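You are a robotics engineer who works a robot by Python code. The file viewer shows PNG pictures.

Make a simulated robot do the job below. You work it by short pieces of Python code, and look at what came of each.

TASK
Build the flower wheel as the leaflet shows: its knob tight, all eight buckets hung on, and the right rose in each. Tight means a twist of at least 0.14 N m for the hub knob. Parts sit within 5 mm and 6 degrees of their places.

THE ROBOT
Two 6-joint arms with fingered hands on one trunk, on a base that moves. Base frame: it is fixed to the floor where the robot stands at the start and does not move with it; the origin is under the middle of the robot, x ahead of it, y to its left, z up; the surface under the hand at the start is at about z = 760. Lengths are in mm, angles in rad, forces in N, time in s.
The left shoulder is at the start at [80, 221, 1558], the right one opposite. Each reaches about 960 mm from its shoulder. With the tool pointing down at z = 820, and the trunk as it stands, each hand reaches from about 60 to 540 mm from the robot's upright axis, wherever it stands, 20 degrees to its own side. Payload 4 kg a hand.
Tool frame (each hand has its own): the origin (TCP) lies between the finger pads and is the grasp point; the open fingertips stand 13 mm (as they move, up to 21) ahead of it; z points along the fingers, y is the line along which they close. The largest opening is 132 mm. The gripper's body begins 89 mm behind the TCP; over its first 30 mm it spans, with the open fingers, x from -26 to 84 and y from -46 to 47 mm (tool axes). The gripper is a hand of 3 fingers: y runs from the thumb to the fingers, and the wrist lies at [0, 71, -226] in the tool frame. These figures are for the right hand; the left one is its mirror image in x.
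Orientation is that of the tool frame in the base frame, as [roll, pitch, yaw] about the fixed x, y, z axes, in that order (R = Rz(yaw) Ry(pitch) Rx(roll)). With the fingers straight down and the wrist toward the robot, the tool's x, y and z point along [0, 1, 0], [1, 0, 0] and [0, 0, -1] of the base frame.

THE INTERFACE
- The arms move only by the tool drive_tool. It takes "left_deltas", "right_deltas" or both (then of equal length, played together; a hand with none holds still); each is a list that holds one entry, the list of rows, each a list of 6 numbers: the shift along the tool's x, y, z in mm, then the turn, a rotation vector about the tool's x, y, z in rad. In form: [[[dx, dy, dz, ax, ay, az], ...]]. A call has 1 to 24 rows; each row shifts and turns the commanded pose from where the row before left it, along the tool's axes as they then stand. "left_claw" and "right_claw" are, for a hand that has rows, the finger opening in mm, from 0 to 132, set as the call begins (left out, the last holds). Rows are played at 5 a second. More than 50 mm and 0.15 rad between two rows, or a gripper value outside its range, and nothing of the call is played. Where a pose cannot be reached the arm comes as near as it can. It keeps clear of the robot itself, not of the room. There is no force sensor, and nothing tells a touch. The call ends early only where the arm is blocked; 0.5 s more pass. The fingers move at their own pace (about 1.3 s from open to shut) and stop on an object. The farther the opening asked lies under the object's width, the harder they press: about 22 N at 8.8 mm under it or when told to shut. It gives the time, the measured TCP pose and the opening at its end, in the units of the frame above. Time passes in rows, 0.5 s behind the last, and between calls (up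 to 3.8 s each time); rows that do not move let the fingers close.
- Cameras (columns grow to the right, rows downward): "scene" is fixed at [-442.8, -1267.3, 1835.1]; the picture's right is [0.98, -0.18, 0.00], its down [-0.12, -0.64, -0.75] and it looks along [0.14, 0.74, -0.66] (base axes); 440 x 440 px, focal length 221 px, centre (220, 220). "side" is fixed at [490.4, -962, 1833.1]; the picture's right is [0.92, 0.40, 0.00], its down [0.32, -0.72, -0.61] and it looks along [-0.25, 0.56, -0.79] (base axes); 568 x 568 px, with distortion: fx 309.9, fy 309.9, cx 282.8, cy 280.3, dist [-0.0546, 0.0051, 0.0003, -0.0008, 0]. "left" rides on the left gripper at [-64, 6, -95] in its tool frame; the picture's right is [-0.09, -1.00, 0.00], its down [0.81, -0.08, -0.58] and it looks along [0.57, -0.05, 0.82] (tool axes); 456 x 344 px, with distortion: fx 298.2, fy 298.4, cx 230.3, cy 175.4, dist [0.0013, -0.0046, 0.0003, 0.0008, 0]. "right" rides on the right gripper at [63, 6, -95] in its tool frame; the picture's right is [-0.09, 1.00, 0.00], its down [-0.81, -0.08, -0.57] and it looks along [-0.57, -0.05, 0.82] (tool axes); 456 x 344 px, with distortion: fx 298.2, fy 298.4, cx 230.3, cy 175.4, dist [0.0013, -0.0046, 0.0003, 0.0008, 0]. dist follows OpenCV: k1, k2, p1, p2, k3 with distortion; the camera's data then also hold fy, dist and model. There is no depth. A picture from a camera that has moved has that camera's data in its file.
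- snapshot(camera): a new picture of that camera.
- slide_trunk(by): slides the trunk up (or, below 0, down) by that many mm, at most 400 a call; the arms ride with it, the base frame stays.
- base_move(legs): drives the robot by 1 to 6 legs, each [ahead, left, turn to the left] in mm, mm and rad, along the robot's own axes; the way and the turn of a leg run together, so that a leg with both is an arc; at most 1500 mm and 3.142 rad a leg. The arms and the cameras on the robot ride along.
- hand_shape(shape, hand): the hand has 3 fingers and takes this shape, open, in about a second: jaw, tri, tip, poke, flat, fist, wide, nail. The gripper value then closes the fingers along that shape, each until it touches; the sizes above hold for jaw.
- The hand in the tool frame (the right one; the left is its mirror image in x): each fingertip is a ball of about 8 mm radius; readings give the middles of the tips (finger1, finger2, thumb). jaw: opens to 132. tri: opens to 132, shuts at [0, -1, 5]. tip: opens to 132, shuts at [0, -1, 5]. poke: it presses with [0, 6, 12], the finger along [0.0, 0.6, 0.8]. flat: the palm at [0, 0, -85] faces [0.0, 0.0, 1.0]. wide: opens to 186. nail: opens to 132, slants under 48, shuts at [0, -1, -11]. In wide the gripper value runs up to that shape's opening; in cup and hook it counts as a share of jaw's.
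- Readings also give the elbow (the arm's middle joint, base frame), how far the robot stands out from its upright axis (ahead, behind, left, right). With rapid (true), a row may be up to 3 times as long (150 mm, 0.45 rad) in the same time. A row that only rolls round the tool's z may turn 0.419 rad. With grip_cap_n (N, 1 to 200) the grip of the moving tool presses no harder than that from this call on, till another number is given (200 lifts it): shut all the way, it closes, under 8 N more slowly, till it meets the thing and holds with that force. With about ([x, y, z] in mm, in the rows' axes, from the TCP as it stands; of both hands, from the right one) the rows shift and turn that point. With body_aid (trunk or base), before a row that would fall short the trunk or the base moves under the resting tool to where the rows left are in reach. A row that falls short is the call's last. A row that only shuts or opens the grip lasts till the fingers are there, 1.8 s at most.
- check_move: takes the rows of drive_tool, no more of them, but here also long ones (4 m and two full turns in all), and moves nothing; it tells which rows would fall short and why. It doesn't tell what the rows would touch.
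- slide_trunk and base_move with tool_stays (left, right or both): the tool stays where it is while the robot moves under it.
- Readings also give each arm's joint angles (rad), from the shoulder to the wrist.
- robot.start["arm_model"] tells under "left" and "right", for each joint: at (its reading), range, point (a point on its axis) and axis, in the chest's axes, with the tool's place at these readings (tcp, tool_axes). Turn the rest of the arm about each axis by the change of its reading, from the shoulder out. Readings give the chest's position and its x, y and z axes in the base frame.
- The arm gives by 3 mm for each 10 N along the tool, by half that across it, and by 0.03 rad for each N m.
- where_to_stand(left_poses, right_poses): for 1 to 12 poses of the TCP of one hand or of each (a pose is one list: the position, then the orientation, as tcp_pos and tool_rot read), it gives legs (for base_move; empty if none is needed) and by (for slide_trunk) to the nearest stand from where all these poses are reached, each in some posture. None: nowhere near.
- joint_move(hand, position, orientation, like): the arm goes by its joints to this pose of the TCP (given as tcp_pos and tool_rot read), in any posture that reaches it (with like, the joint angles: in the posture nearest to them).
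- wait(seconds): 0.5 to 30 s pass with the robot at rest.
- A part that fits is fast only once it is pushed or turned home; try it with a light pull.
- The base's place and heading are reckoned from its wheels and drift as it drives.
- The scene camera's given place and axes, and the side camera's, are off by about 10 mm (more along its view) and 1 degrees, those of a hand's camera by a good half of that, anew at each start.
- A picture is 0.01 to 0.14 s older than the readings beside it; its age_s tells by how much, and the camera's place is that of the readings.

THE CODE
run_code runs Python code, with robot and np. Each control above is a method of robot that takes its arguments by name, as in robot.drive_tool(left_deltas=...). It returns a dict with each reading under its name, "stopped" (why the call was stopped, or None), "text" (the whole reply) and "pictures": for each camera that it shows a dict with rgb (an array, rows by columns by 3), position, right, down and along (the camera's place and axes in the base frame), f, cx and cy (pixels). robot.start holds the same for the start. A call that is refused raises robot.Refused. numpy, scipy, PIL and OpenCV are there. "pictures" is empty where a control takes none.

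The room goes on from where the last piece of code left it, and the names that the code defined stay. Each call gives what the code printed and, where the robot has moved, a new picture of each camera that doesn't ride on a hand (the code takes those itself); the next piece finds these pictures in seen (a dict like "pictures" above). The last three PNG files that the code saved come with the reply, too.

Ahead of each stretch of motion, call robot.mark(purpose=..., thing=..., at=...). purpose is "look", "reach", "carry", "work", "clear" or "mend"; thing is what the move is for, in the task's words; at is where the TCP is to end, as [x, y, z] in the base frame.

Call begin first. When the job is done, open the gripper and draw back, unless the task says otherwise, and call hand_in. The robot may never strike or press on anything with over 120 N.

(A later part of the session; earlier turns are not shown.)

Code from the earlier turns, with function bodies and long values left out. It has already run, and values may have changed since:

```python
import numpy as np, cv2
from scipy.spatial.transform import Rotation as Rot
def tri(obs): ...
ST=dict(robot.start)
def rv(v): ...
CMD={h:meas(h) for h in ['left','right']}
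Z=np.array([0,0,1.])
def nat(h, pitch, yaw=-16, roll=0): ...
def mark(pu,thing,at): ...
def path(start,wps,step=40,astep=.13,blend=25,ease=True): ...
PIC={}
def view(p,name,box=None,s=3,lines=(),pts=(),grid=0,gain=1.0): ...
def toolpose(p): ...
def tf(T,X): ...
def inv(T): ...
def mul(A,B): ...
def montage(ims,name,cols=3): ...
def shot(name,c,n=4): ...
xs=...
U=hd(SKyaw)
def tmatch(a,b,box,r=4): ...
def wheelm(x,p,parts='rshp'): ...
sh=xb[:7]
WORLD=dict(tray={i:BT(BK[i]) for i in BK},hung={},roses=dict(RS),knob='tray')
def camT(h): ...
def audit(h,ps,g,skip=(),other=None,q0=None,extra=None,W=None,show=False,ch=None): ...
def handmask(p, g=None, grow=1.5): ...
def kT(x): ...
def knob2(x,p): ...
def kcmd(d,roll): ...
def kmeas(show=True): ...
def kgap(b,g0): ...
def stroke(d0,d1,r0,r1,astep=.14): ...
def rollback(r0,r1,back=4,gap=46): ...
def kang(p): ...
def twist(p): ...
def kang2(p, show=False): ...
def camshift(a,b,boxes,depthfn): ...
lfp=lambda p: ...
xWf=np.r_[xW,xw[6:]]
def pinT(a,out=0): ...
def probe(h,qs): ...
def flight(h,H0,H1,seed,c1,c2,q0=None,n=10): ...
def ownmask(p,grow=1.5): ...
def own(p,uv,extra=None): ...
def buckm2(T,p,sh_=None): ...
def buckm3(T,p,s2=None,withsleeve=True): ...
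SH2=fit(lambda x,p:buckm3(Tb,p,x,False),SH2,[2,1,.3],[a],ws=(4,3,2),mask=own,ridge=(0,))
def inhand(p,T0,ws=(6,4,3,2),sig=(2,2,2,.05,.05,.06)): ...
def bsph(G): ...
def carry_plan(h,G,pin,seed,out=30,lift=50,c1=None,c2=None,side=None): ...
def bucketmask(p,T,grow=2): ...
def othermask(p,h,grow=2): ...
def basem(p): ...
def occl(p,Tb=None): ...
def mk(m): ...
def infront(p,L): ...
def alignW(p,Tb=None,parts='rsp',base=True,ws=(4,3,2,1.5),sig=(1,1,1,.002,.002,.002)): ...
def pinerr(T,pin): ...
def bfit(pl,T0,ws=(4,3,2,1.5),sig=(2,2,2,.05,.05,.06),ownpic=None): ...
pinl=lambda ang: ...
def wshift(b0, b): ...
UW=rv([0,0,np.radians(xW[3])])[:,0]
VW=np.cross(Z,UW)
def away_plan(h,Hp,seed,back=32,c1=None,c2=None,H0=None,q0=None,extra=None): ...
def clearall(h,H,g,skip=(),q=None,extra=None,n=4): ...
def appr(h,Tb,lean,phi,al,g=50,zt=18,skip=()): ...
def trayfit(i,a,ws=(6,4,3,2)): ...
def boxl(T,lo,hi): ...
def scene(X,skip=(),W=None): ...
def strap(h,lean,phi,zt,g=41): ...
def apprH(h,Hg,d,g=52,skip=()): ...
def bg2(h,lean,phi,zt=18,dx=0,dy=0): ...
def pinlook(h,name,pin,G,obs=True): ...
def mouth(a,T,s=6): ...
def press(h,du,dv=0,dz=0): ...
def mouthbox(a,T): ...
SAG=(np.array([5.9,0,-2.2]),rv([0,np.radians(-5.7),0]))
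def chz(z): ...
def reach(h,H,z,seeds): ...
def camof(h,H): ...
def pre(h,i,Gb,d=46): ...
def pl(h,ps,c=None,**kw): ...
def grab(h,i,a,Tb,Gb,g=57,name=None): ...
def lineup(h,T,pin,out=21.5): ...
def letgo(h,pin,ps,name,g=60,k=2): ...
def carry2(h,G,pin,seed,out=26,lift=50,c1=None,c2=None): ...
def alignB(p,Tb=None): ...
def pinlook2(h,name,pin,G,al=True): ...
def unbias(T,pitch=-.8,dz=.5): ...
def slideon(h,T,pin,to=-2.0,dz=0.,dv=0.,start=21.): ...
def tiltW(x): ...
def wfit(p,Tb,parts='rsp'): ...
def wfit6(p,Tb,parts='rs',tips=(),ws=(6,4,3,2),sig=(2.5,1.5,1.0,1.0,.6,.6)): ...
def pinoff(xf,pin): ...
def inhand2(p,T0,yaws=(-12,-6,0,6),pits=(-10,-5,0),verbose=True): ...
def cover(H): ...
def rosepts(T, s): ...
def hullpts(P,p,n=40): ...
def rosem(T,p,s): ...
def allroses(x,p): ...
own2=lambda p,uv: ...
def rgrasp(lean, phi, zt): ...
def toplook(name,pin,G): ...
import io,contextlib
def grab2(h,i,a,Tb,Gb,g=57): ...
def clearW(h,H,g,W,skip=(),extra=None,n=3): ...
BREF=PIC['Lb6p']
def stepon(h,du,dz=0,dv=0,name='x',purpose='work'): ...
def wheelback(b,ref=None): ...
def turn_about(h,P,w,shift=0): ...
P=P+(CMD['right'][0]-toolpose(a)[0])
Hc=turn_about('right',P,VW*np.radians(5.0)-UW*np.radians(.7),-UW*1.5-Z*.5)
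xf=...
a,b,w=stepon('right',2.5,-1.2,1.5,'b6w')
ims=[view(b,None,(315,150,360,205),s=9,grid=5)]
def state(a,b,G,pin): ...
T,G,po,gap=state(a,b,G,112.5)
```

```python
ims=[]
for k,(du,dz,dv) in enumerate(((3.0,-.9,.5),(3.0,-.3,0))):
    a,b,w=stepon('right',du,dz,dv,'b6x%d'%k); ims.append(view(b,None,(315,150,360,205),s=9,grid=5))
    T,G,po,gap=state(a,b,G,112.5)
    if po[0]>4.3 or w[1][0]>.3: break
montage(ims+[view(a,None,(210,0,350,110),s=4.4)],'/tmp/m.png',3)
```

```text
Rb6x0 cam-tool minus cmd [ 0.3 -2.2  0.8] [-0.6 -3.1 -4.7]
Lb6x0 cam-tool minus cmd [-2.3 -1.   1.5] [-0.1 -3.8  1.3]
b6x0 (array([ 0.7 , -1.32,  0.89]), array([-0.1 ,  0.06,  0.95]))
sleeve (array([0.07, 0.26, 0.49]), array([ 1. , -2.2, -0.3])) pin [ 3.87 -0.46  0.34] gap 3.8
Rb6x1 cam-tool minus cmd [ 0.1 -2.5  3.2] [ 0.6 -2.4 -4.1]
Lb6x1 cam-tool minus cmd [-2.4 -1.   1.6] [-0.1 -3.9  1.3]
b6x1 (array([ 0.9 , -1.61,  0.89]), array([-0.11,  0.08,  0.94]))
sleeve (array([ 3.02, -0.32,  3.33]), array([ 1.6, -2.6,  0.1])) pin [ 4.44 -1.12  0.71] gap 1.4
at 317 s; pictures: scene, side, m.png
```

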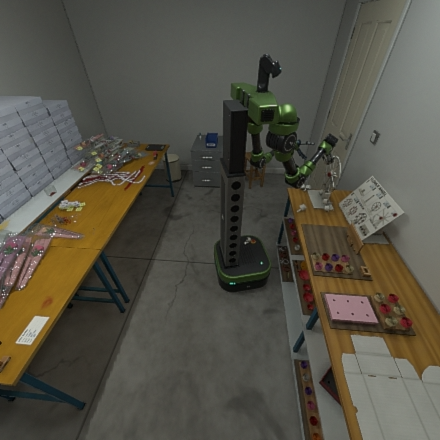

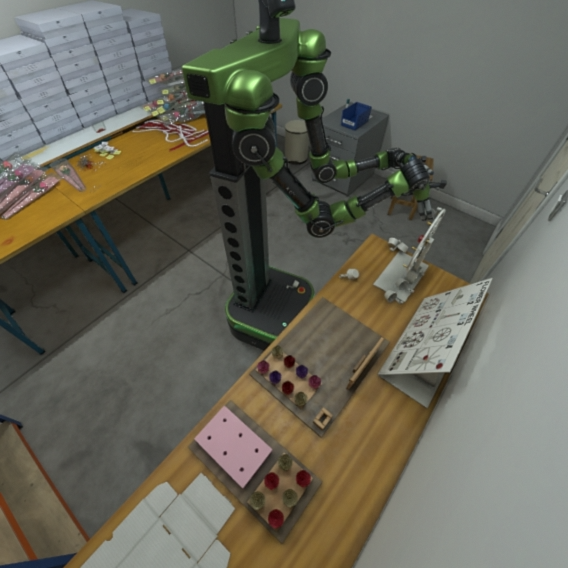

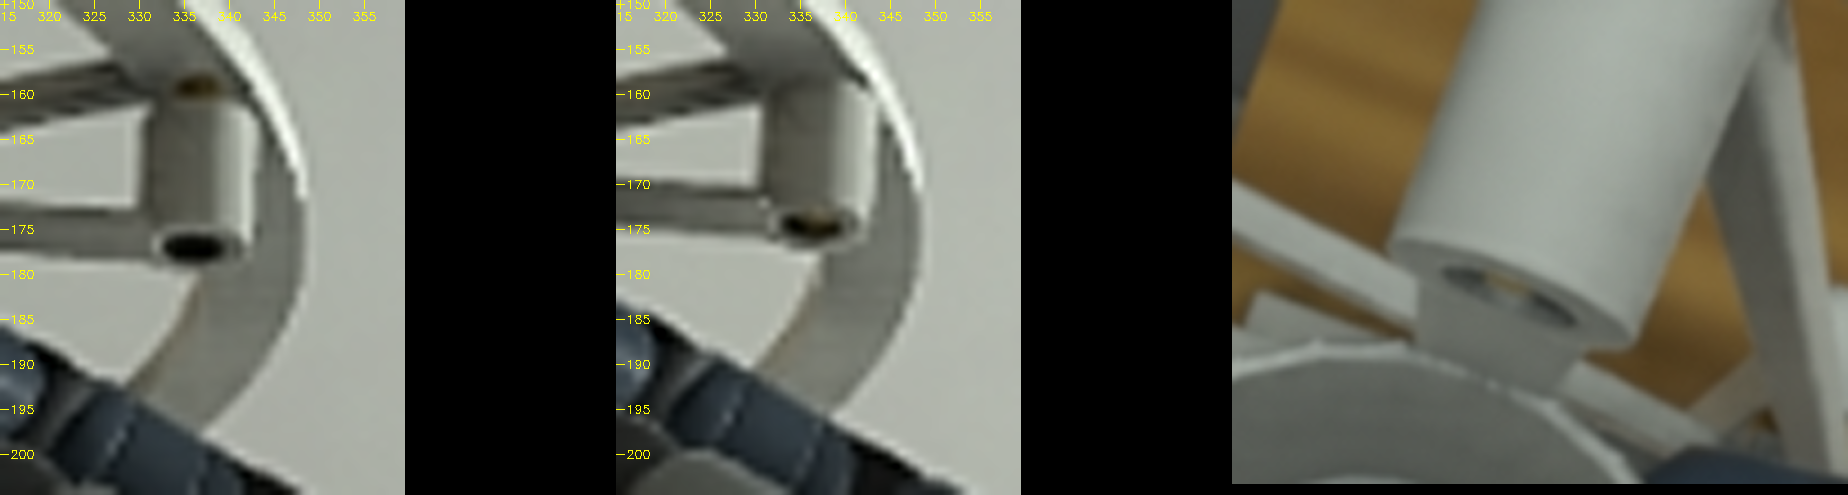

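```python
a,b,w=stepon('right',2.0,-.6,0,'b6y'); T,G,po,gap=state(a,b,G,112.5); ims=[view(a,None,(210,0,350,110),s=4.4)]
a,b,w=stepon('right',-4.0,0,0,'b6z'); T,G,po,gap=state(a,b,G,112.5)
a,b,w=(a,b,w)
montage(ims+[view(a,None,(210,0,350,110),s=4.4)],'/tmp/m.png',2)
```

```text
Rb6y cam-tool minus cmd [-0.4 -2.2  1.5] [-0.2 -3.2 -5.8]
Lb6y cam-tool minus cmd [-2.4 -1.   1.6] [-0.2 -3.9  1.4]
b6y (array([ 0.97, -1.57,  0.89]), array([-0.1 ,  0.07,  0.94]))
sleeve (array([ 4.03, -0.25,  1.43]), array([ 1.6, -3.2, -0.1])) pin [ 4.48 -1.53  0.84] gap 0.5
Rb6z cam-tool minus cmd [-0.  -1.5  1. ] [-1.  -1.6 -5.6]
Lb6z cam-tool minus cmd [-2.3 -1.1  1.6] [-0.1 -3.8  1.3]
b6z (array([ 0.4 , -0.85,  0.89]), array([-0.11,  0.11,  0.95]))
sleeve (array([-0.12,  0.51,  1.07]), array([ 1. , -3.4, -0.8])) pin [ 2.33 -0.95  0.48] gap 2.4
at 318 s; pictures: scene, side, m.png
```

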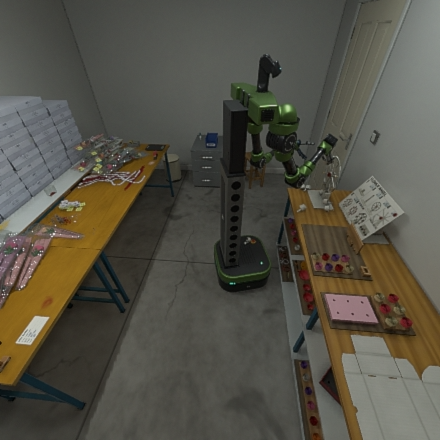

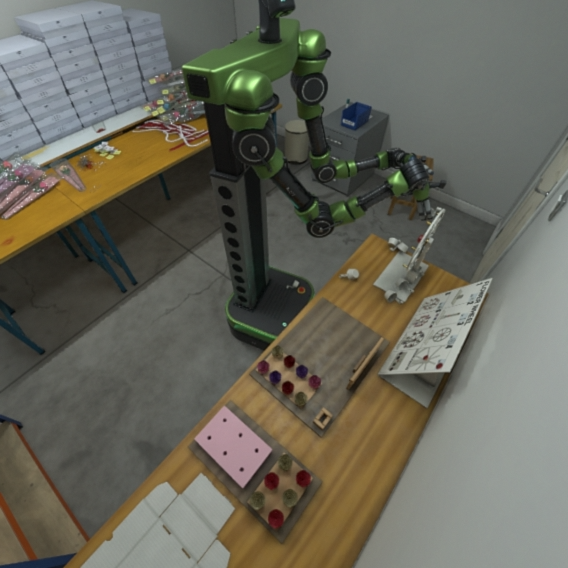

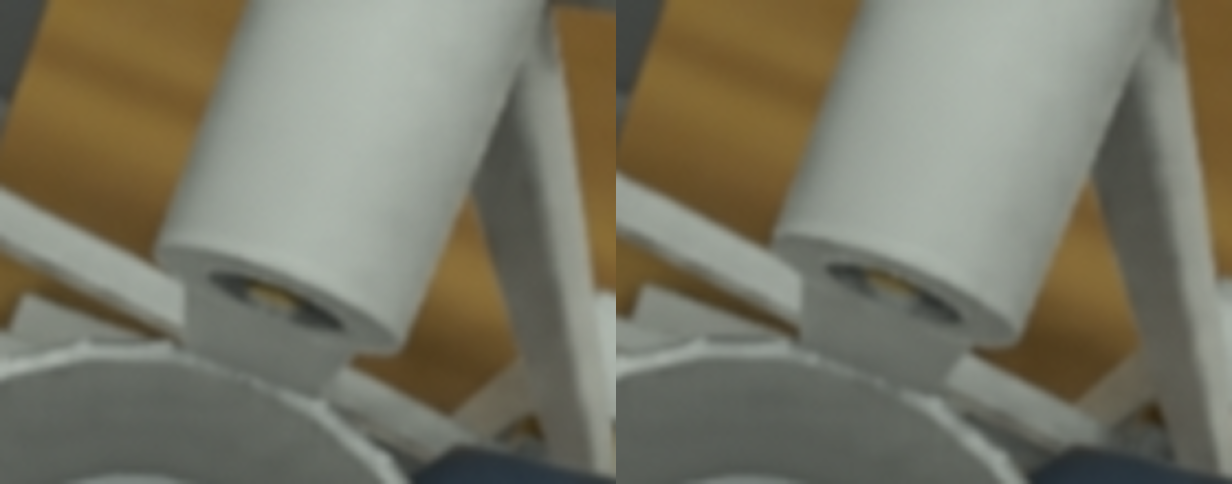

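```python
P=tf(T,(33,0,sh[3])); P=P+(CMD['right'][0]-toolpose(a)[0])
Hc=turn_about('right',P,VW*np.radians(4.2)-UW*np.radians(.8),UW*1.5-Z*.3)
mark('work','bucket',Hc[0]); pl('right',path(CMD['right'],[Hc],step=1.5,astep=.025,ease=False),quiet=True)
ims=[]
for k,(du,dz,dv) in enumerate(((2.0,0,0),(1.8,-.3,0))):
    a,b,w=stepon('right',du,dz,dv,'b6A%d'%k); ims.append(view(a,None,(210,0,350,110),s=4.4))
    T,G,po,gap=state(a,b,G,112.5)
    if po[0]>4.6 or w[1][0]>.3: break
montage(ims,'/tmp/m.png',2)
```

```text
Rb6A0 cam-tool minus cmd [-1.6 -1.2  0.9] [ 5.8 -6.2 -5.9]
Lb6A0 cam-tool minus cmd [-2.3 -1.   1.5] [-0.1 -3.8  1.3]
b6A0 (array([ 0.46, -0.61,  0.86]), array([-0.08,  0.1 ,  0.95]))
sleeve (array([1.54, 0.26, 0.71]), array([1.4, 0.3, 0.3])) pin [ 1.96 -1.56  0.48] gap 0.4
Rb6A1 cam-tool minus cmd [-1.5 -1.3  0.5] [ 4.8 -4.5 -5.5]
Lb6A1 cam-tool minus cmd [-2.3 -1.   1.5] [-0.1 -3.8  1.3]
b6A1 (array([ 0.83, -1.05,  0.89]), array([-0.07,  0.1 ,  0.96]))
sleeve (array([ 3.65,  0.28, -0.28]), array([1.3, 0.6, 0.4])) pin [ 3.39 -1.48  0.65] gap -0.3
at 320 s; pictures: scene, side, m.png
```

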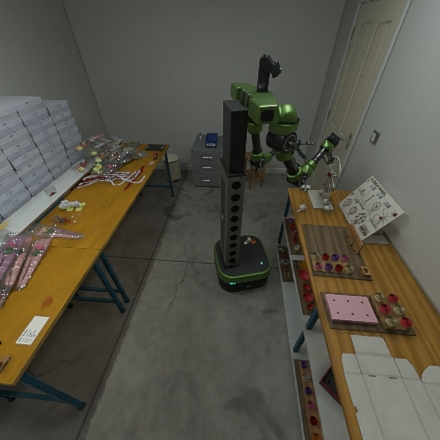

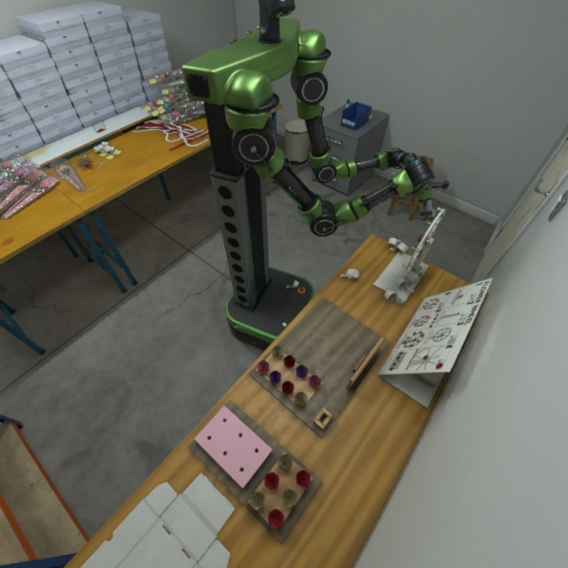

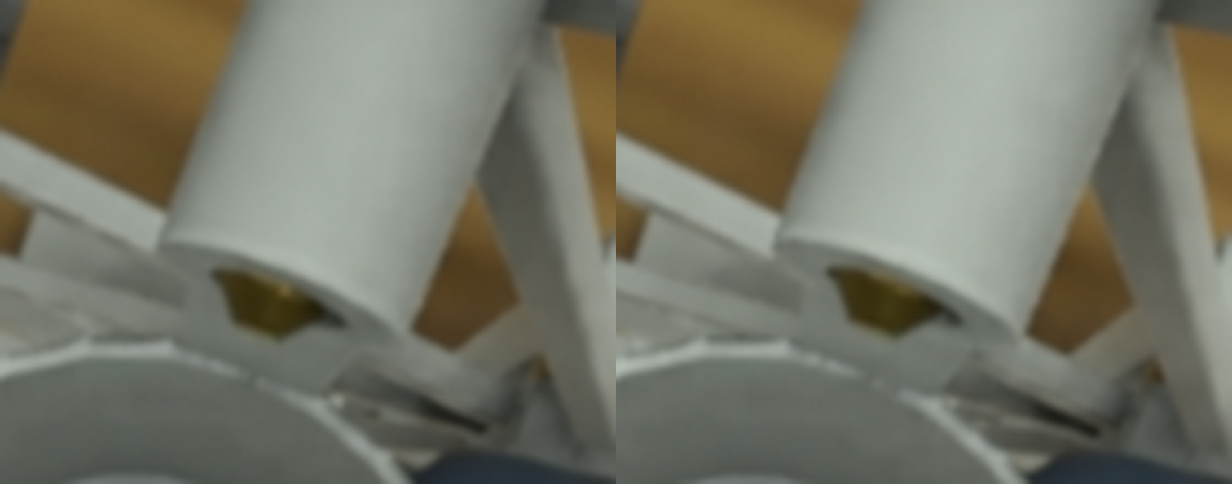

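```python
H0=CMD['right']; seq=[(H0[0]-UW*d,H0[1]) for d in (1.5,3.0,4.3)]
mark('clear','bucket',seq[-1][0]); pl('right',seq,quiet=True)
a=shot('Rb6B','right'); i1=view(a,None,(210,0,350,110),s=4.4)
WORLD['hung']={112.5:mul(pinT(112.5),SAG)}
H0=CMD['right']; z=H0[1][:,2]; ps=path(H0,[(H0[0]-z*16-U*1,H0[1]),(H0[0]-z*34-U*25,H0[1])],step=22,blend=6,ease=False)
Q=audit('right',ps,60)
ah,T=letgo('right',112.5,ps,'Rb6C',k=len(ps))
b=shot('Lb6C','left',8); print(wheelback(b))
montage([view(ah,None,s=2,lines=buckm3(T,ah)),view(b,None,s=2),i1,view(b,None,(300,150,360,205),s=9,grid=5)],'/tmp/m.png',2)
```

```text
Rb6B cam-tool minus cmd [ 0.7 -2.5  1.4] [ 1.7 -5.8 -6.2]
right n 3 ikerr 0.000 margin 0.32 step 0.05 clear 2 h112.5 @0 hands 120 elbow 192 q [-0.48  0.52  1.84  0.57 -1.68  1.98]
right t 323.6 pos [ 594.5   98.6 1108.5] err [-0.029 -1.134  2.115] rot err [ 0.004 -0.006 -0.007] gap 59.1 q [-0.483  0.513  0.     1.859  0.565 -1.682  1.993]
Rb6C cam-tool minus cmd [ 1.1 -1.9  2.6] [ 2.3 -6.7 -7.2]
hung (array([-0.16,  1.47,  2.74]), array([-0.3, -5.9, -0. ]))
Lb6C cam-tool minus cmd [-2.5 -0.9  1.6] [-0.3 -4.   1.2]
(array([ 0.01, -0.44,  0.91]), array([-0.05, -0.1 ,  0.98]))
at 324 s; pictures: scene, side, m.png
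```

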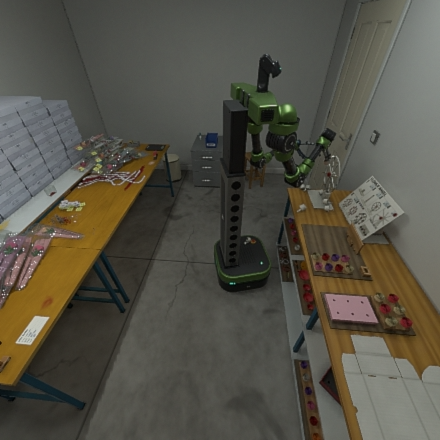

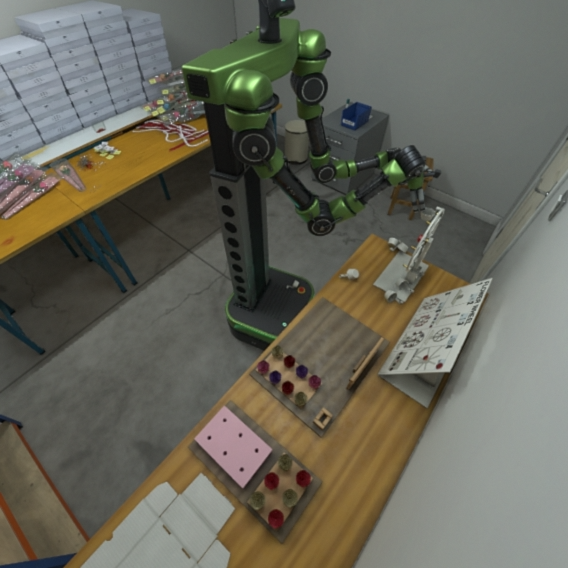

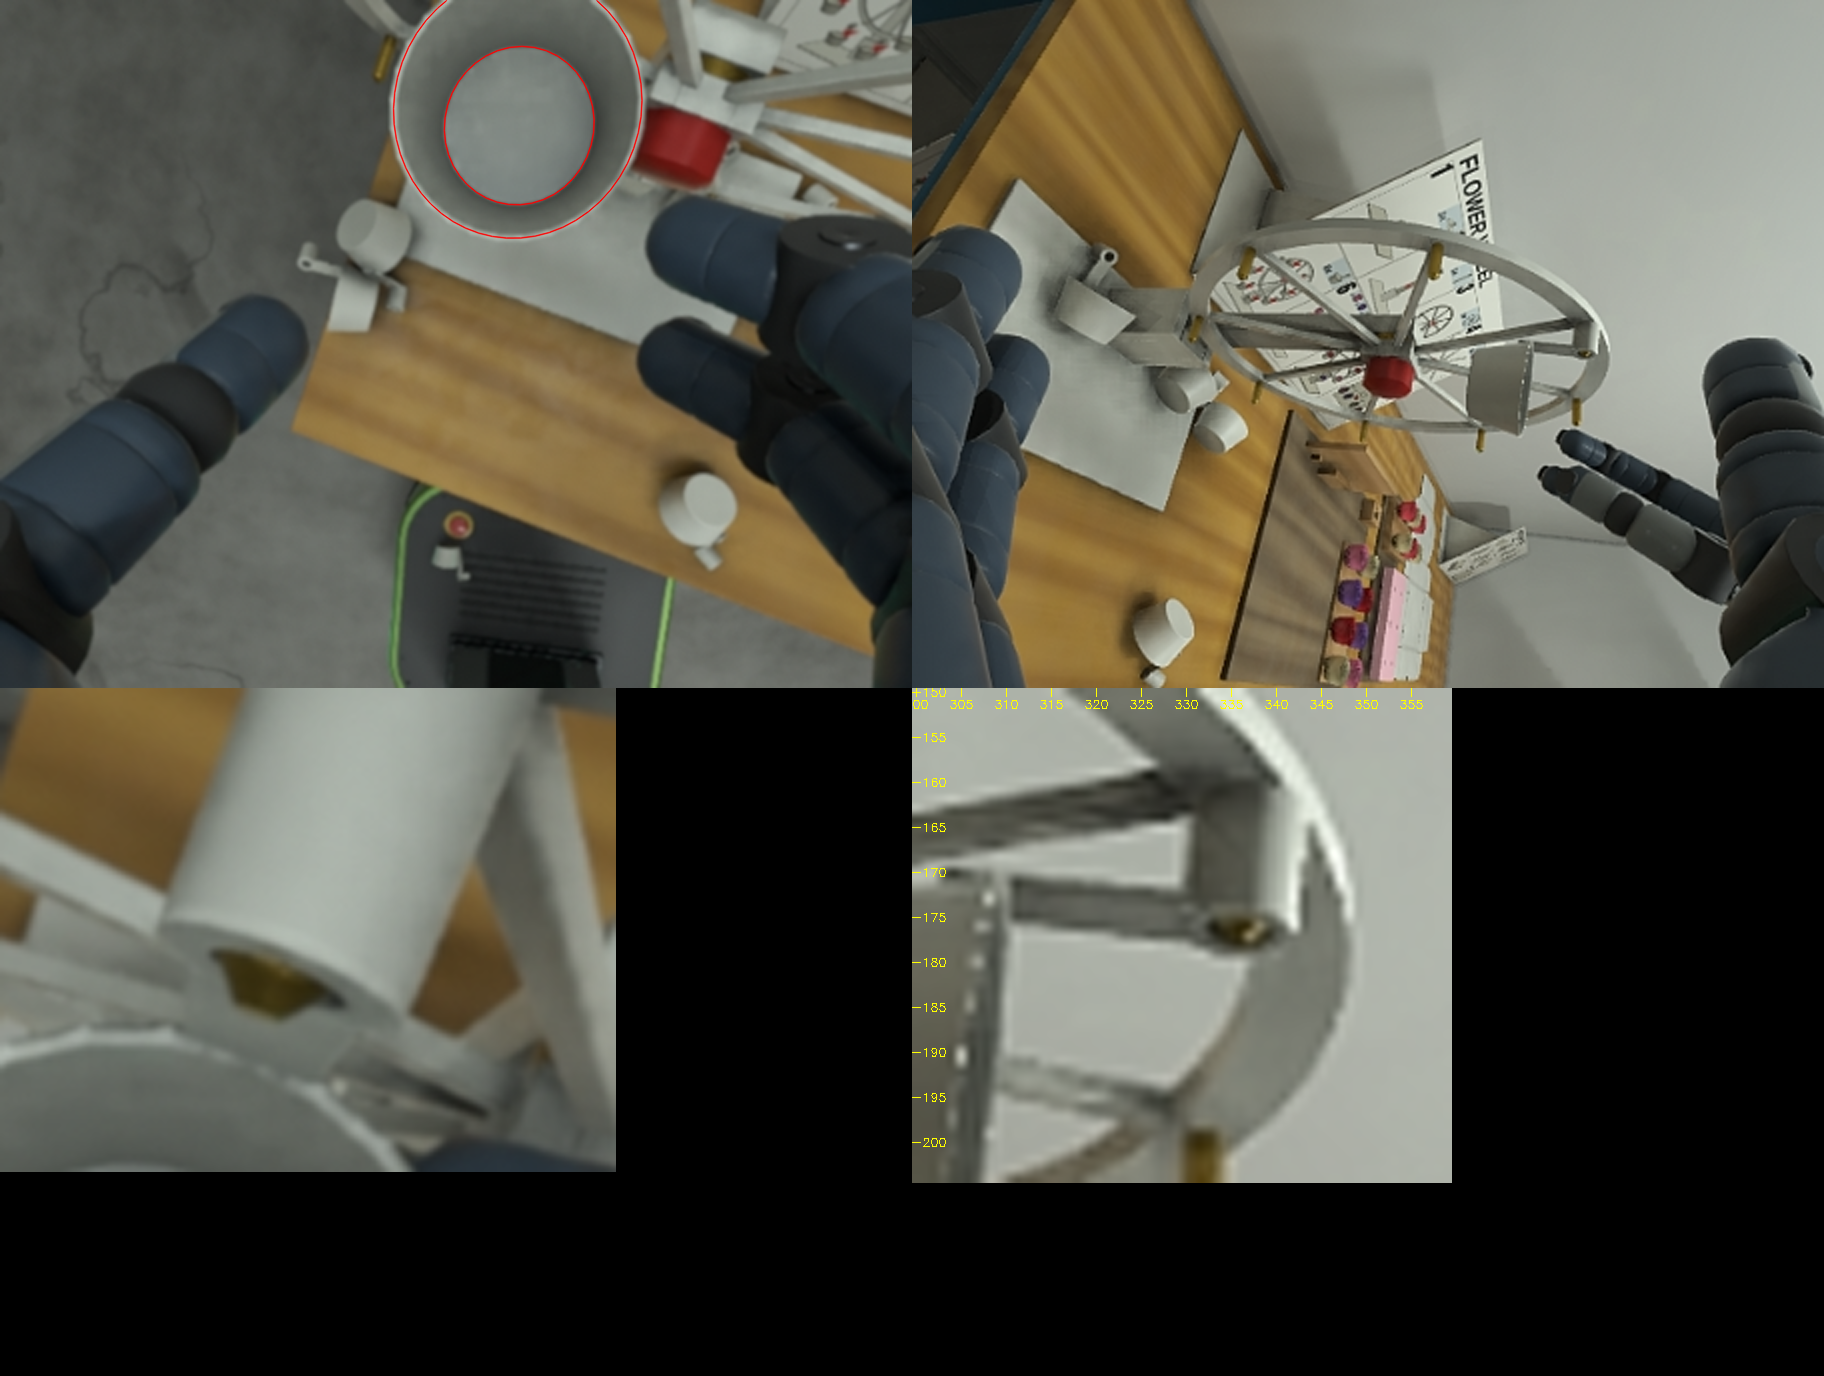

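```python
r=shot('Rf0','right',10); s=shot('S13','side',10); c=shot('C13','scene',10); b=shot('Lf0','left',10)
montage([view(r,None,(200,245,260,305),11,grid=5,gain=1.3),view(s,None,(275,268,315,308),16,grid=5,gain=1.6),view(c,None,(232,225,267,260),18,grid=5,gain=1.8)],'/tmp/a.png',3)
montage([view(r,None,(135,85,225,180),8,grid=5),view(s,None,(378,228,418,268),18,grid=5,gain=1.2)],'/tmp/b.png',2)
print({k:ST[k] for k in ('stands out','robot x, y, heading','trunk travel left (down, up)','chest position')})
```

```text
Rf0 cam-tool minus cmd [ 1.1 -1.9  2.6] [ 2.3 -6.7 -7.2]
Lf0 cam-tool minus cmd [-2.5 -0.9  1.6] [-0.3 -4.   1.2]
{'stands out': [628.0, 290.0, 540.0, 316.0], 'robot x, y, heading': [4.9, -1.1, -0.002], 'trunk travel left (down, up)': [-653.0, 187.0], 'chest position': [2.9, 1.8, 1398.7]}
at 324 s; pictures: a.png, b.png
```

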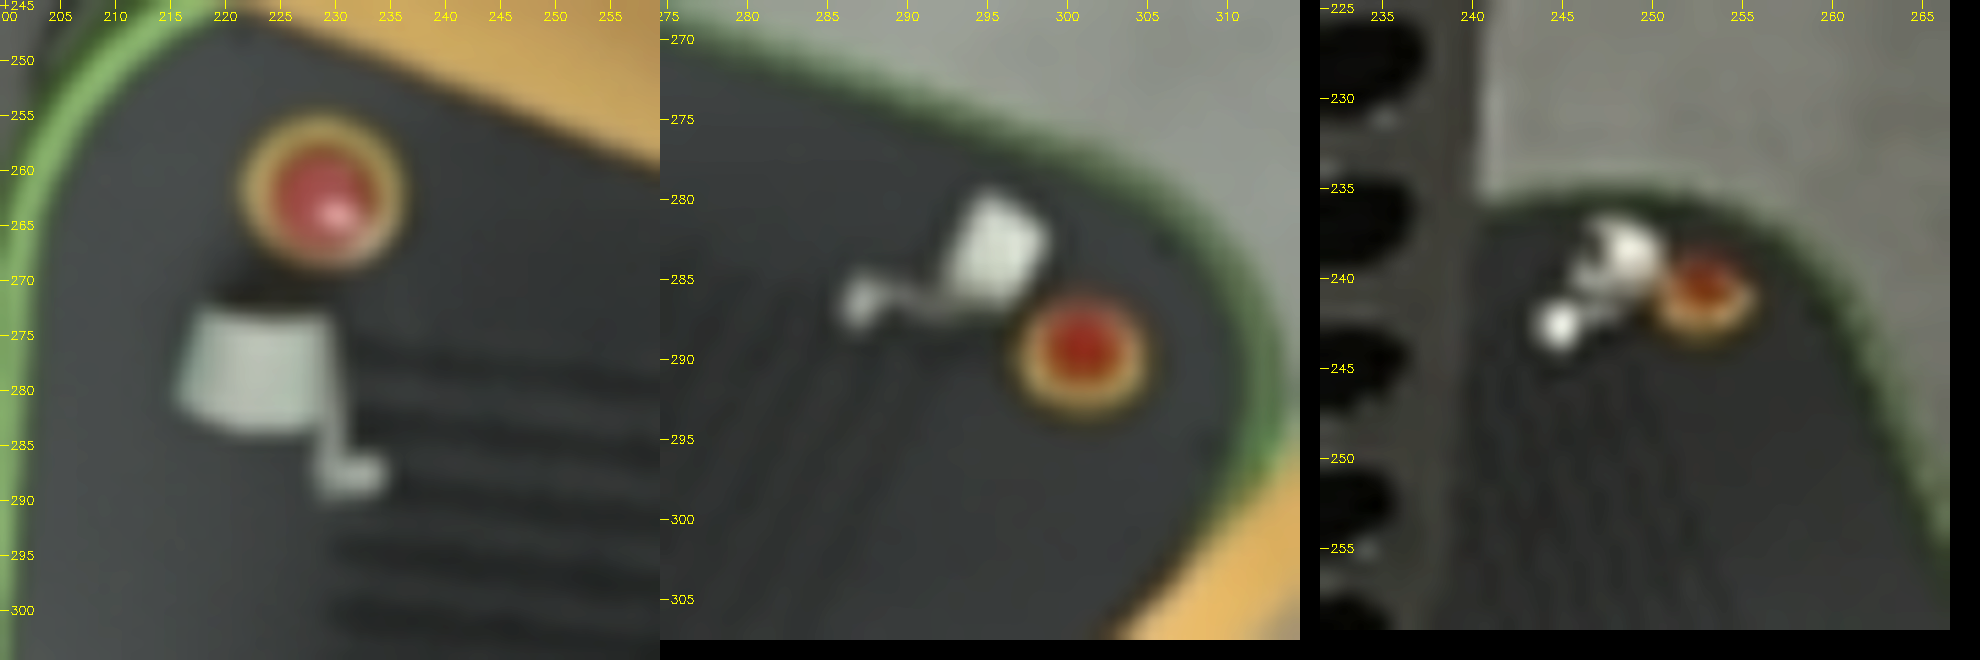

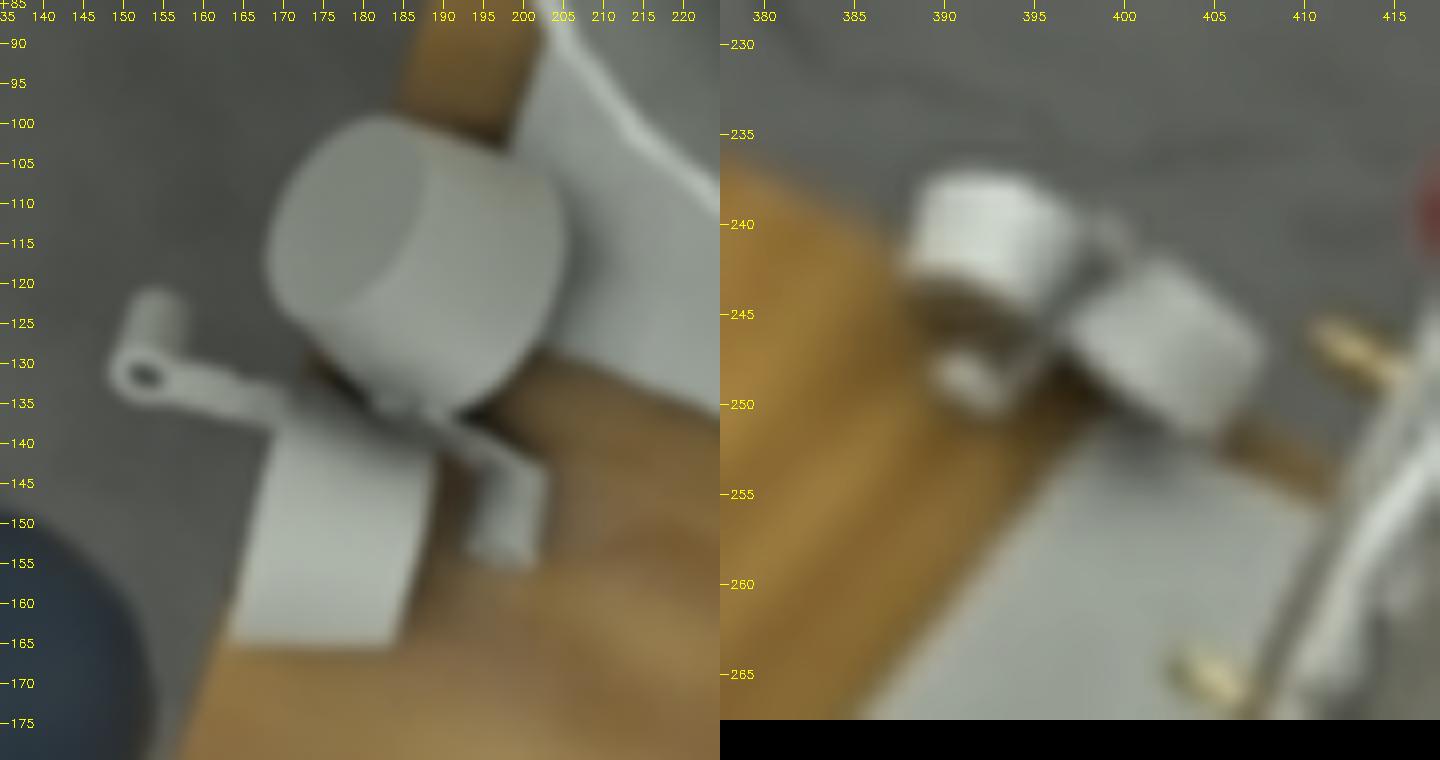

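```python
print('estop',tri([(r,(228.8,262.0)),(s,(301.0,289.9)),(c,(252.8,240.8))]))
print('cup',tri([(r,(223.2,277.8)),(s,(295.4,283.2)),(c,(248.2,239.0))]))
print('sleeve',tri([(r,(231.7,287.7)),(s,(287.0,286.6)),(c,(244.9,242.5))]))
print('cup rs',tri([(r,(223.2,277.8)),(s,(295.4,283.2))]))
```

```text
estop (array([151.261, 134.955, 261.243]), [array([-1.1,  0.9]), array([-0. , -1.1]), array([0.7, 0.9])])
cup (array([105.447, 148.181, 285.642]), [array([-1.2,  0.8]), array([-0.2, -0.6]), array([0.6, 0.7])])
sleeve (array([ 64.751, 116.362, 272.204]), [array([-1. ,  1.1]), array([ 0.2, -1.2]), array([0.7, 1.1])])
cup rs (array([108.398, 144.44 , 285.046]), [array([-0.,  0.]), array([0., 0.])])
at 324 s; pictures: none, as the robot has not moved
```

```python
def rpy(R): return [float(v) for v in Rot.from_matrix(R).as_euler('xyz')]
for z in (450,380,330,300,284):
    for yaw in (0,180,90,-90):
        H=(np.array([108,145.,z]),nat('left',90,yaw))
        try:
            w=robot.where_to_stand(left_poses=[[*map(float,H[0]),*rpy(H[1])]])
            print(z,yaw,{k:v for k,v in w.items() if k not in ('pictures',)} if isinstance(w,dict) else w)
        except Exception as e: print(z,yaw,e)
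```

```text
450 0 {'stopped': None, 'text': 'legs: []\nby: -200.0', 'legs': [], 'by': -200.0}
450 180 {'stopped': None, 'text': 'legs: []\nby: -200.0', 'legs': [], 'by': -200.0}
450 90 {'stopped': None, 'text': 'legs: [[0.0, -75.0, 0.0]]\nby: -200.0', 'legs': [[0.0, -75.0, 0.0]], 'by': -200.0}
450 -90 {'stopped': None, 'text': 'legs: []\nby: -200.0', 'legs': [], 'by': -200.0}
380 0 {'stopped': None, 'text': 'legs: []\nby: -300.0', 'legs': [], 'by': -300.0}
380 180 {'stopped': None, 'text': 'legs: []\nby: -300.0', 'legs': [], 'by': -300.0}
380 90 {'stopped': None, 'text': 'legs: [[0.0, 75.0, 0.0]]\nby: -300.0', 'legs': [[0.0, 75.0, 0.0]], 'by': -300.0}
380 -90 {'stopped': None, 'text': 'legs: []\nby: -300.0', 'legs': [], 'by': -300.0}
330 0 {'stopped': None, 'text': 'legs: []\nby: -300.0', 'legs': [], 'by': -300.0}
330 180 {'stopped': None, 'text': 'legs: []\nby: -300.0', 'legs': [], 'by': -300.0}
330 90 {'stopped': None, 'text': 'legs: [[-75.0, 0.0, 0.0]]\nby: -300.0', 'legs': [[-75.0, 0.0, 0.0]], 'by': -300.0}
330 -90 {'stopped': None, 'text': 'legs: []\nby: -300.0', 'legs': [], 'by': -300.0}
300 0 {'stopped': None, 'text': 'legs: []\nby: -300.0', 'legs': [], 'by': -300.0}
300 180 {'stopped': None, 'text': 'legs: []\nby: -400.0', 'legs': [], 'by': -400.0}
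300 90 {'stopped': None, 'text': 'legs: [[0.0, -75.0, 0.0]]\nby: -300.0', 'legs': [[0.0, -75.0, 0.0]], 'by': -300.0}
300 -90 {'stopped': None, 'text': 'legs: []\nby: -400.0', 'legs': [], 'by': -400.0}
284 0 {'stopped': None, 'text': 'legs: []\nby: -400.0', 'legs': [], 'by': -400.0}
284 180 {'stopped': None, 'text': 'legs: []\nby: -400.0', 'legs': [], 'by': -400.0}
284 90 {'stopped': None, 'text': 'legs: [[0.0, -75.0, 0.0]]\nby: -400.0', 'legs': [[0.0, -75.0, 0.0]], 'by': -400.0}
284 -90 {'stopped': None, 'text': 'legs: []\nby: -400.0', 'legs': [], 'by': -400.0}
at 324 s; pictures: scene, side
```

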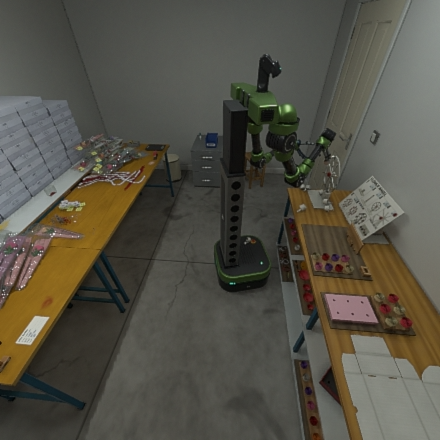

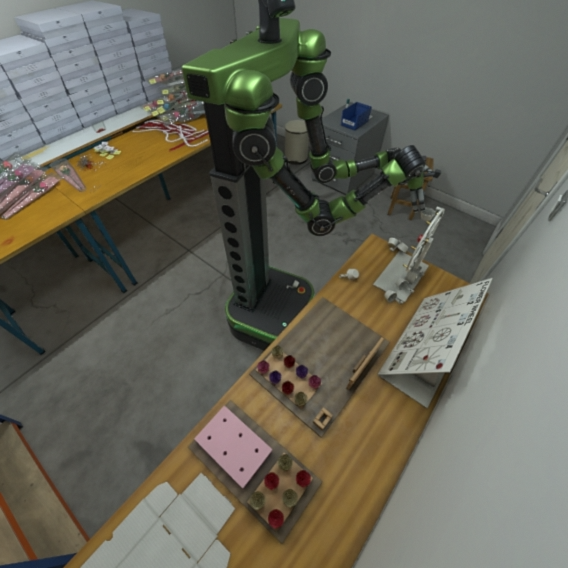

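```python
for z in (284,280,276,272,268,260,240):
    out=[]
    for pitch,yaw in ((90,0),(90,180),(60,0),(60,180)):
        H=(np.array([108,145.,z]),nat('left',pitch,yaw))
        w=robot.where_to_stand(left_poses=[[*map(float,H[0]),*rpy(H[1])]]); out.append(w['text'].replace('\n',' '))
    print(z,out)
```

```text
284 ['legs: [] by: -400.0', 'legs: [] by: -400.0', 'legs: [] by: -400.0', 'legs: [[0.0, -75.0, 0.0]] by: -400.0']
280 ['legs: [] by: -400.0', 'legs: [] by: -400.0', 'legs: [] by: -400.0', 'legs: [[0.0, -75.0, 0.0]] by: -400.0']
276 ['legs: [] by: -400.0', 'legs: [] by: -400.0', 'legs: [[0.0, -75.0, 0.0]] by: -400.0', 'legs: [[-75.0, -225.0, 0.0]] by: -400.0']
272 ['legs: [] by: -600.0', 'legs: [[0.0, -75.0, 0.0]] by: -400.0', 'legs: [[0.0, -75.0, 0.0]] by: -400.0', 'legs: [[-150.0, -150.0, 0.0]] by: -500.0']
268 ['legs: [[-150.0, -150.0, 0.0]] by: -400.0', 'legs: [[-150.0, -150.0, 0.0]] by: -400.0', 'legs: [[-150.0, -150.0, 0.0]] by: -400.0', 'legs: [[-150.0, -150.0, 0.0]] by: -500.0']
260 ['legs: [[-150.0, -150.0, 0.0]] by: -400.0', 'legs: [[-150.0, -150.0, 0.0]] by: -400.0', 'legs: [[-150.0, -150.0, 0.0]] by: -400.0', 'legs: [[-150.0, -150.0, 0.0]] by: -500.0']
240 ['legs: [[0.0, -225.0, 0.0]] by: -400.0', 'legs: [[-150.0, -150.0, 0.0]] by: -400.0', 'legs: [[-150.0, -150.0, 0.0]] by: -500.0', 'legs: [[-150.0, -150.0, 0.0]] by: -500.0']
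at 324 s; pictures: scene, side
```

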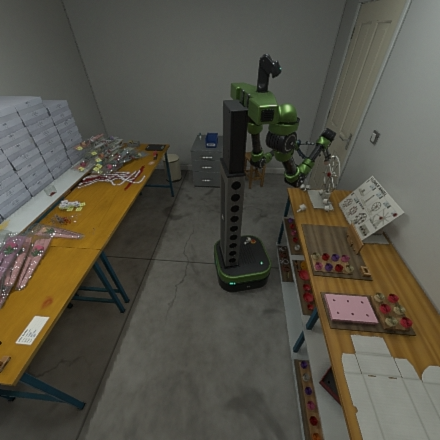

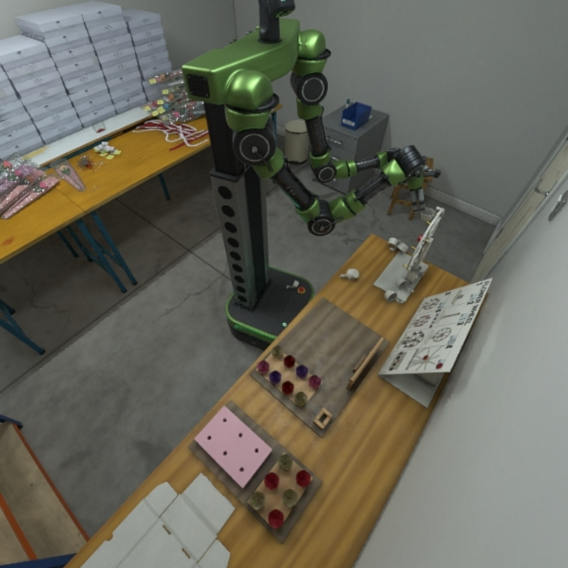

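```python
montage([view(b,None,(60,110,180,235),8,grid=5,gain=1.15),view(s,None,(378,258,428,310),19,grid=5,gain=1.2)],'/tmp/a.png',2)
montage([view(b,None,(100,290,150,344),12,grid=5),view(r,None,(320,228,380,292),10,grid=5),view(s,None,(334,260,364,290),21,grid=5)],'/tmp/b.png',3)
view(r,'/tmp/m.png',(295,55,430,125),9,grid=5)
print(SH2); print(xs if 'xs' in globals() else '')
```

```text
[18.392  5.251 25.192]
[ 681.965   29.91   835.636  -15.54    38.585   54.303   16.672   30.174   70.166   34.409 -115.063  129.726 -129.351]
at 324 s; pictures: a.png, b.png, m.png
```

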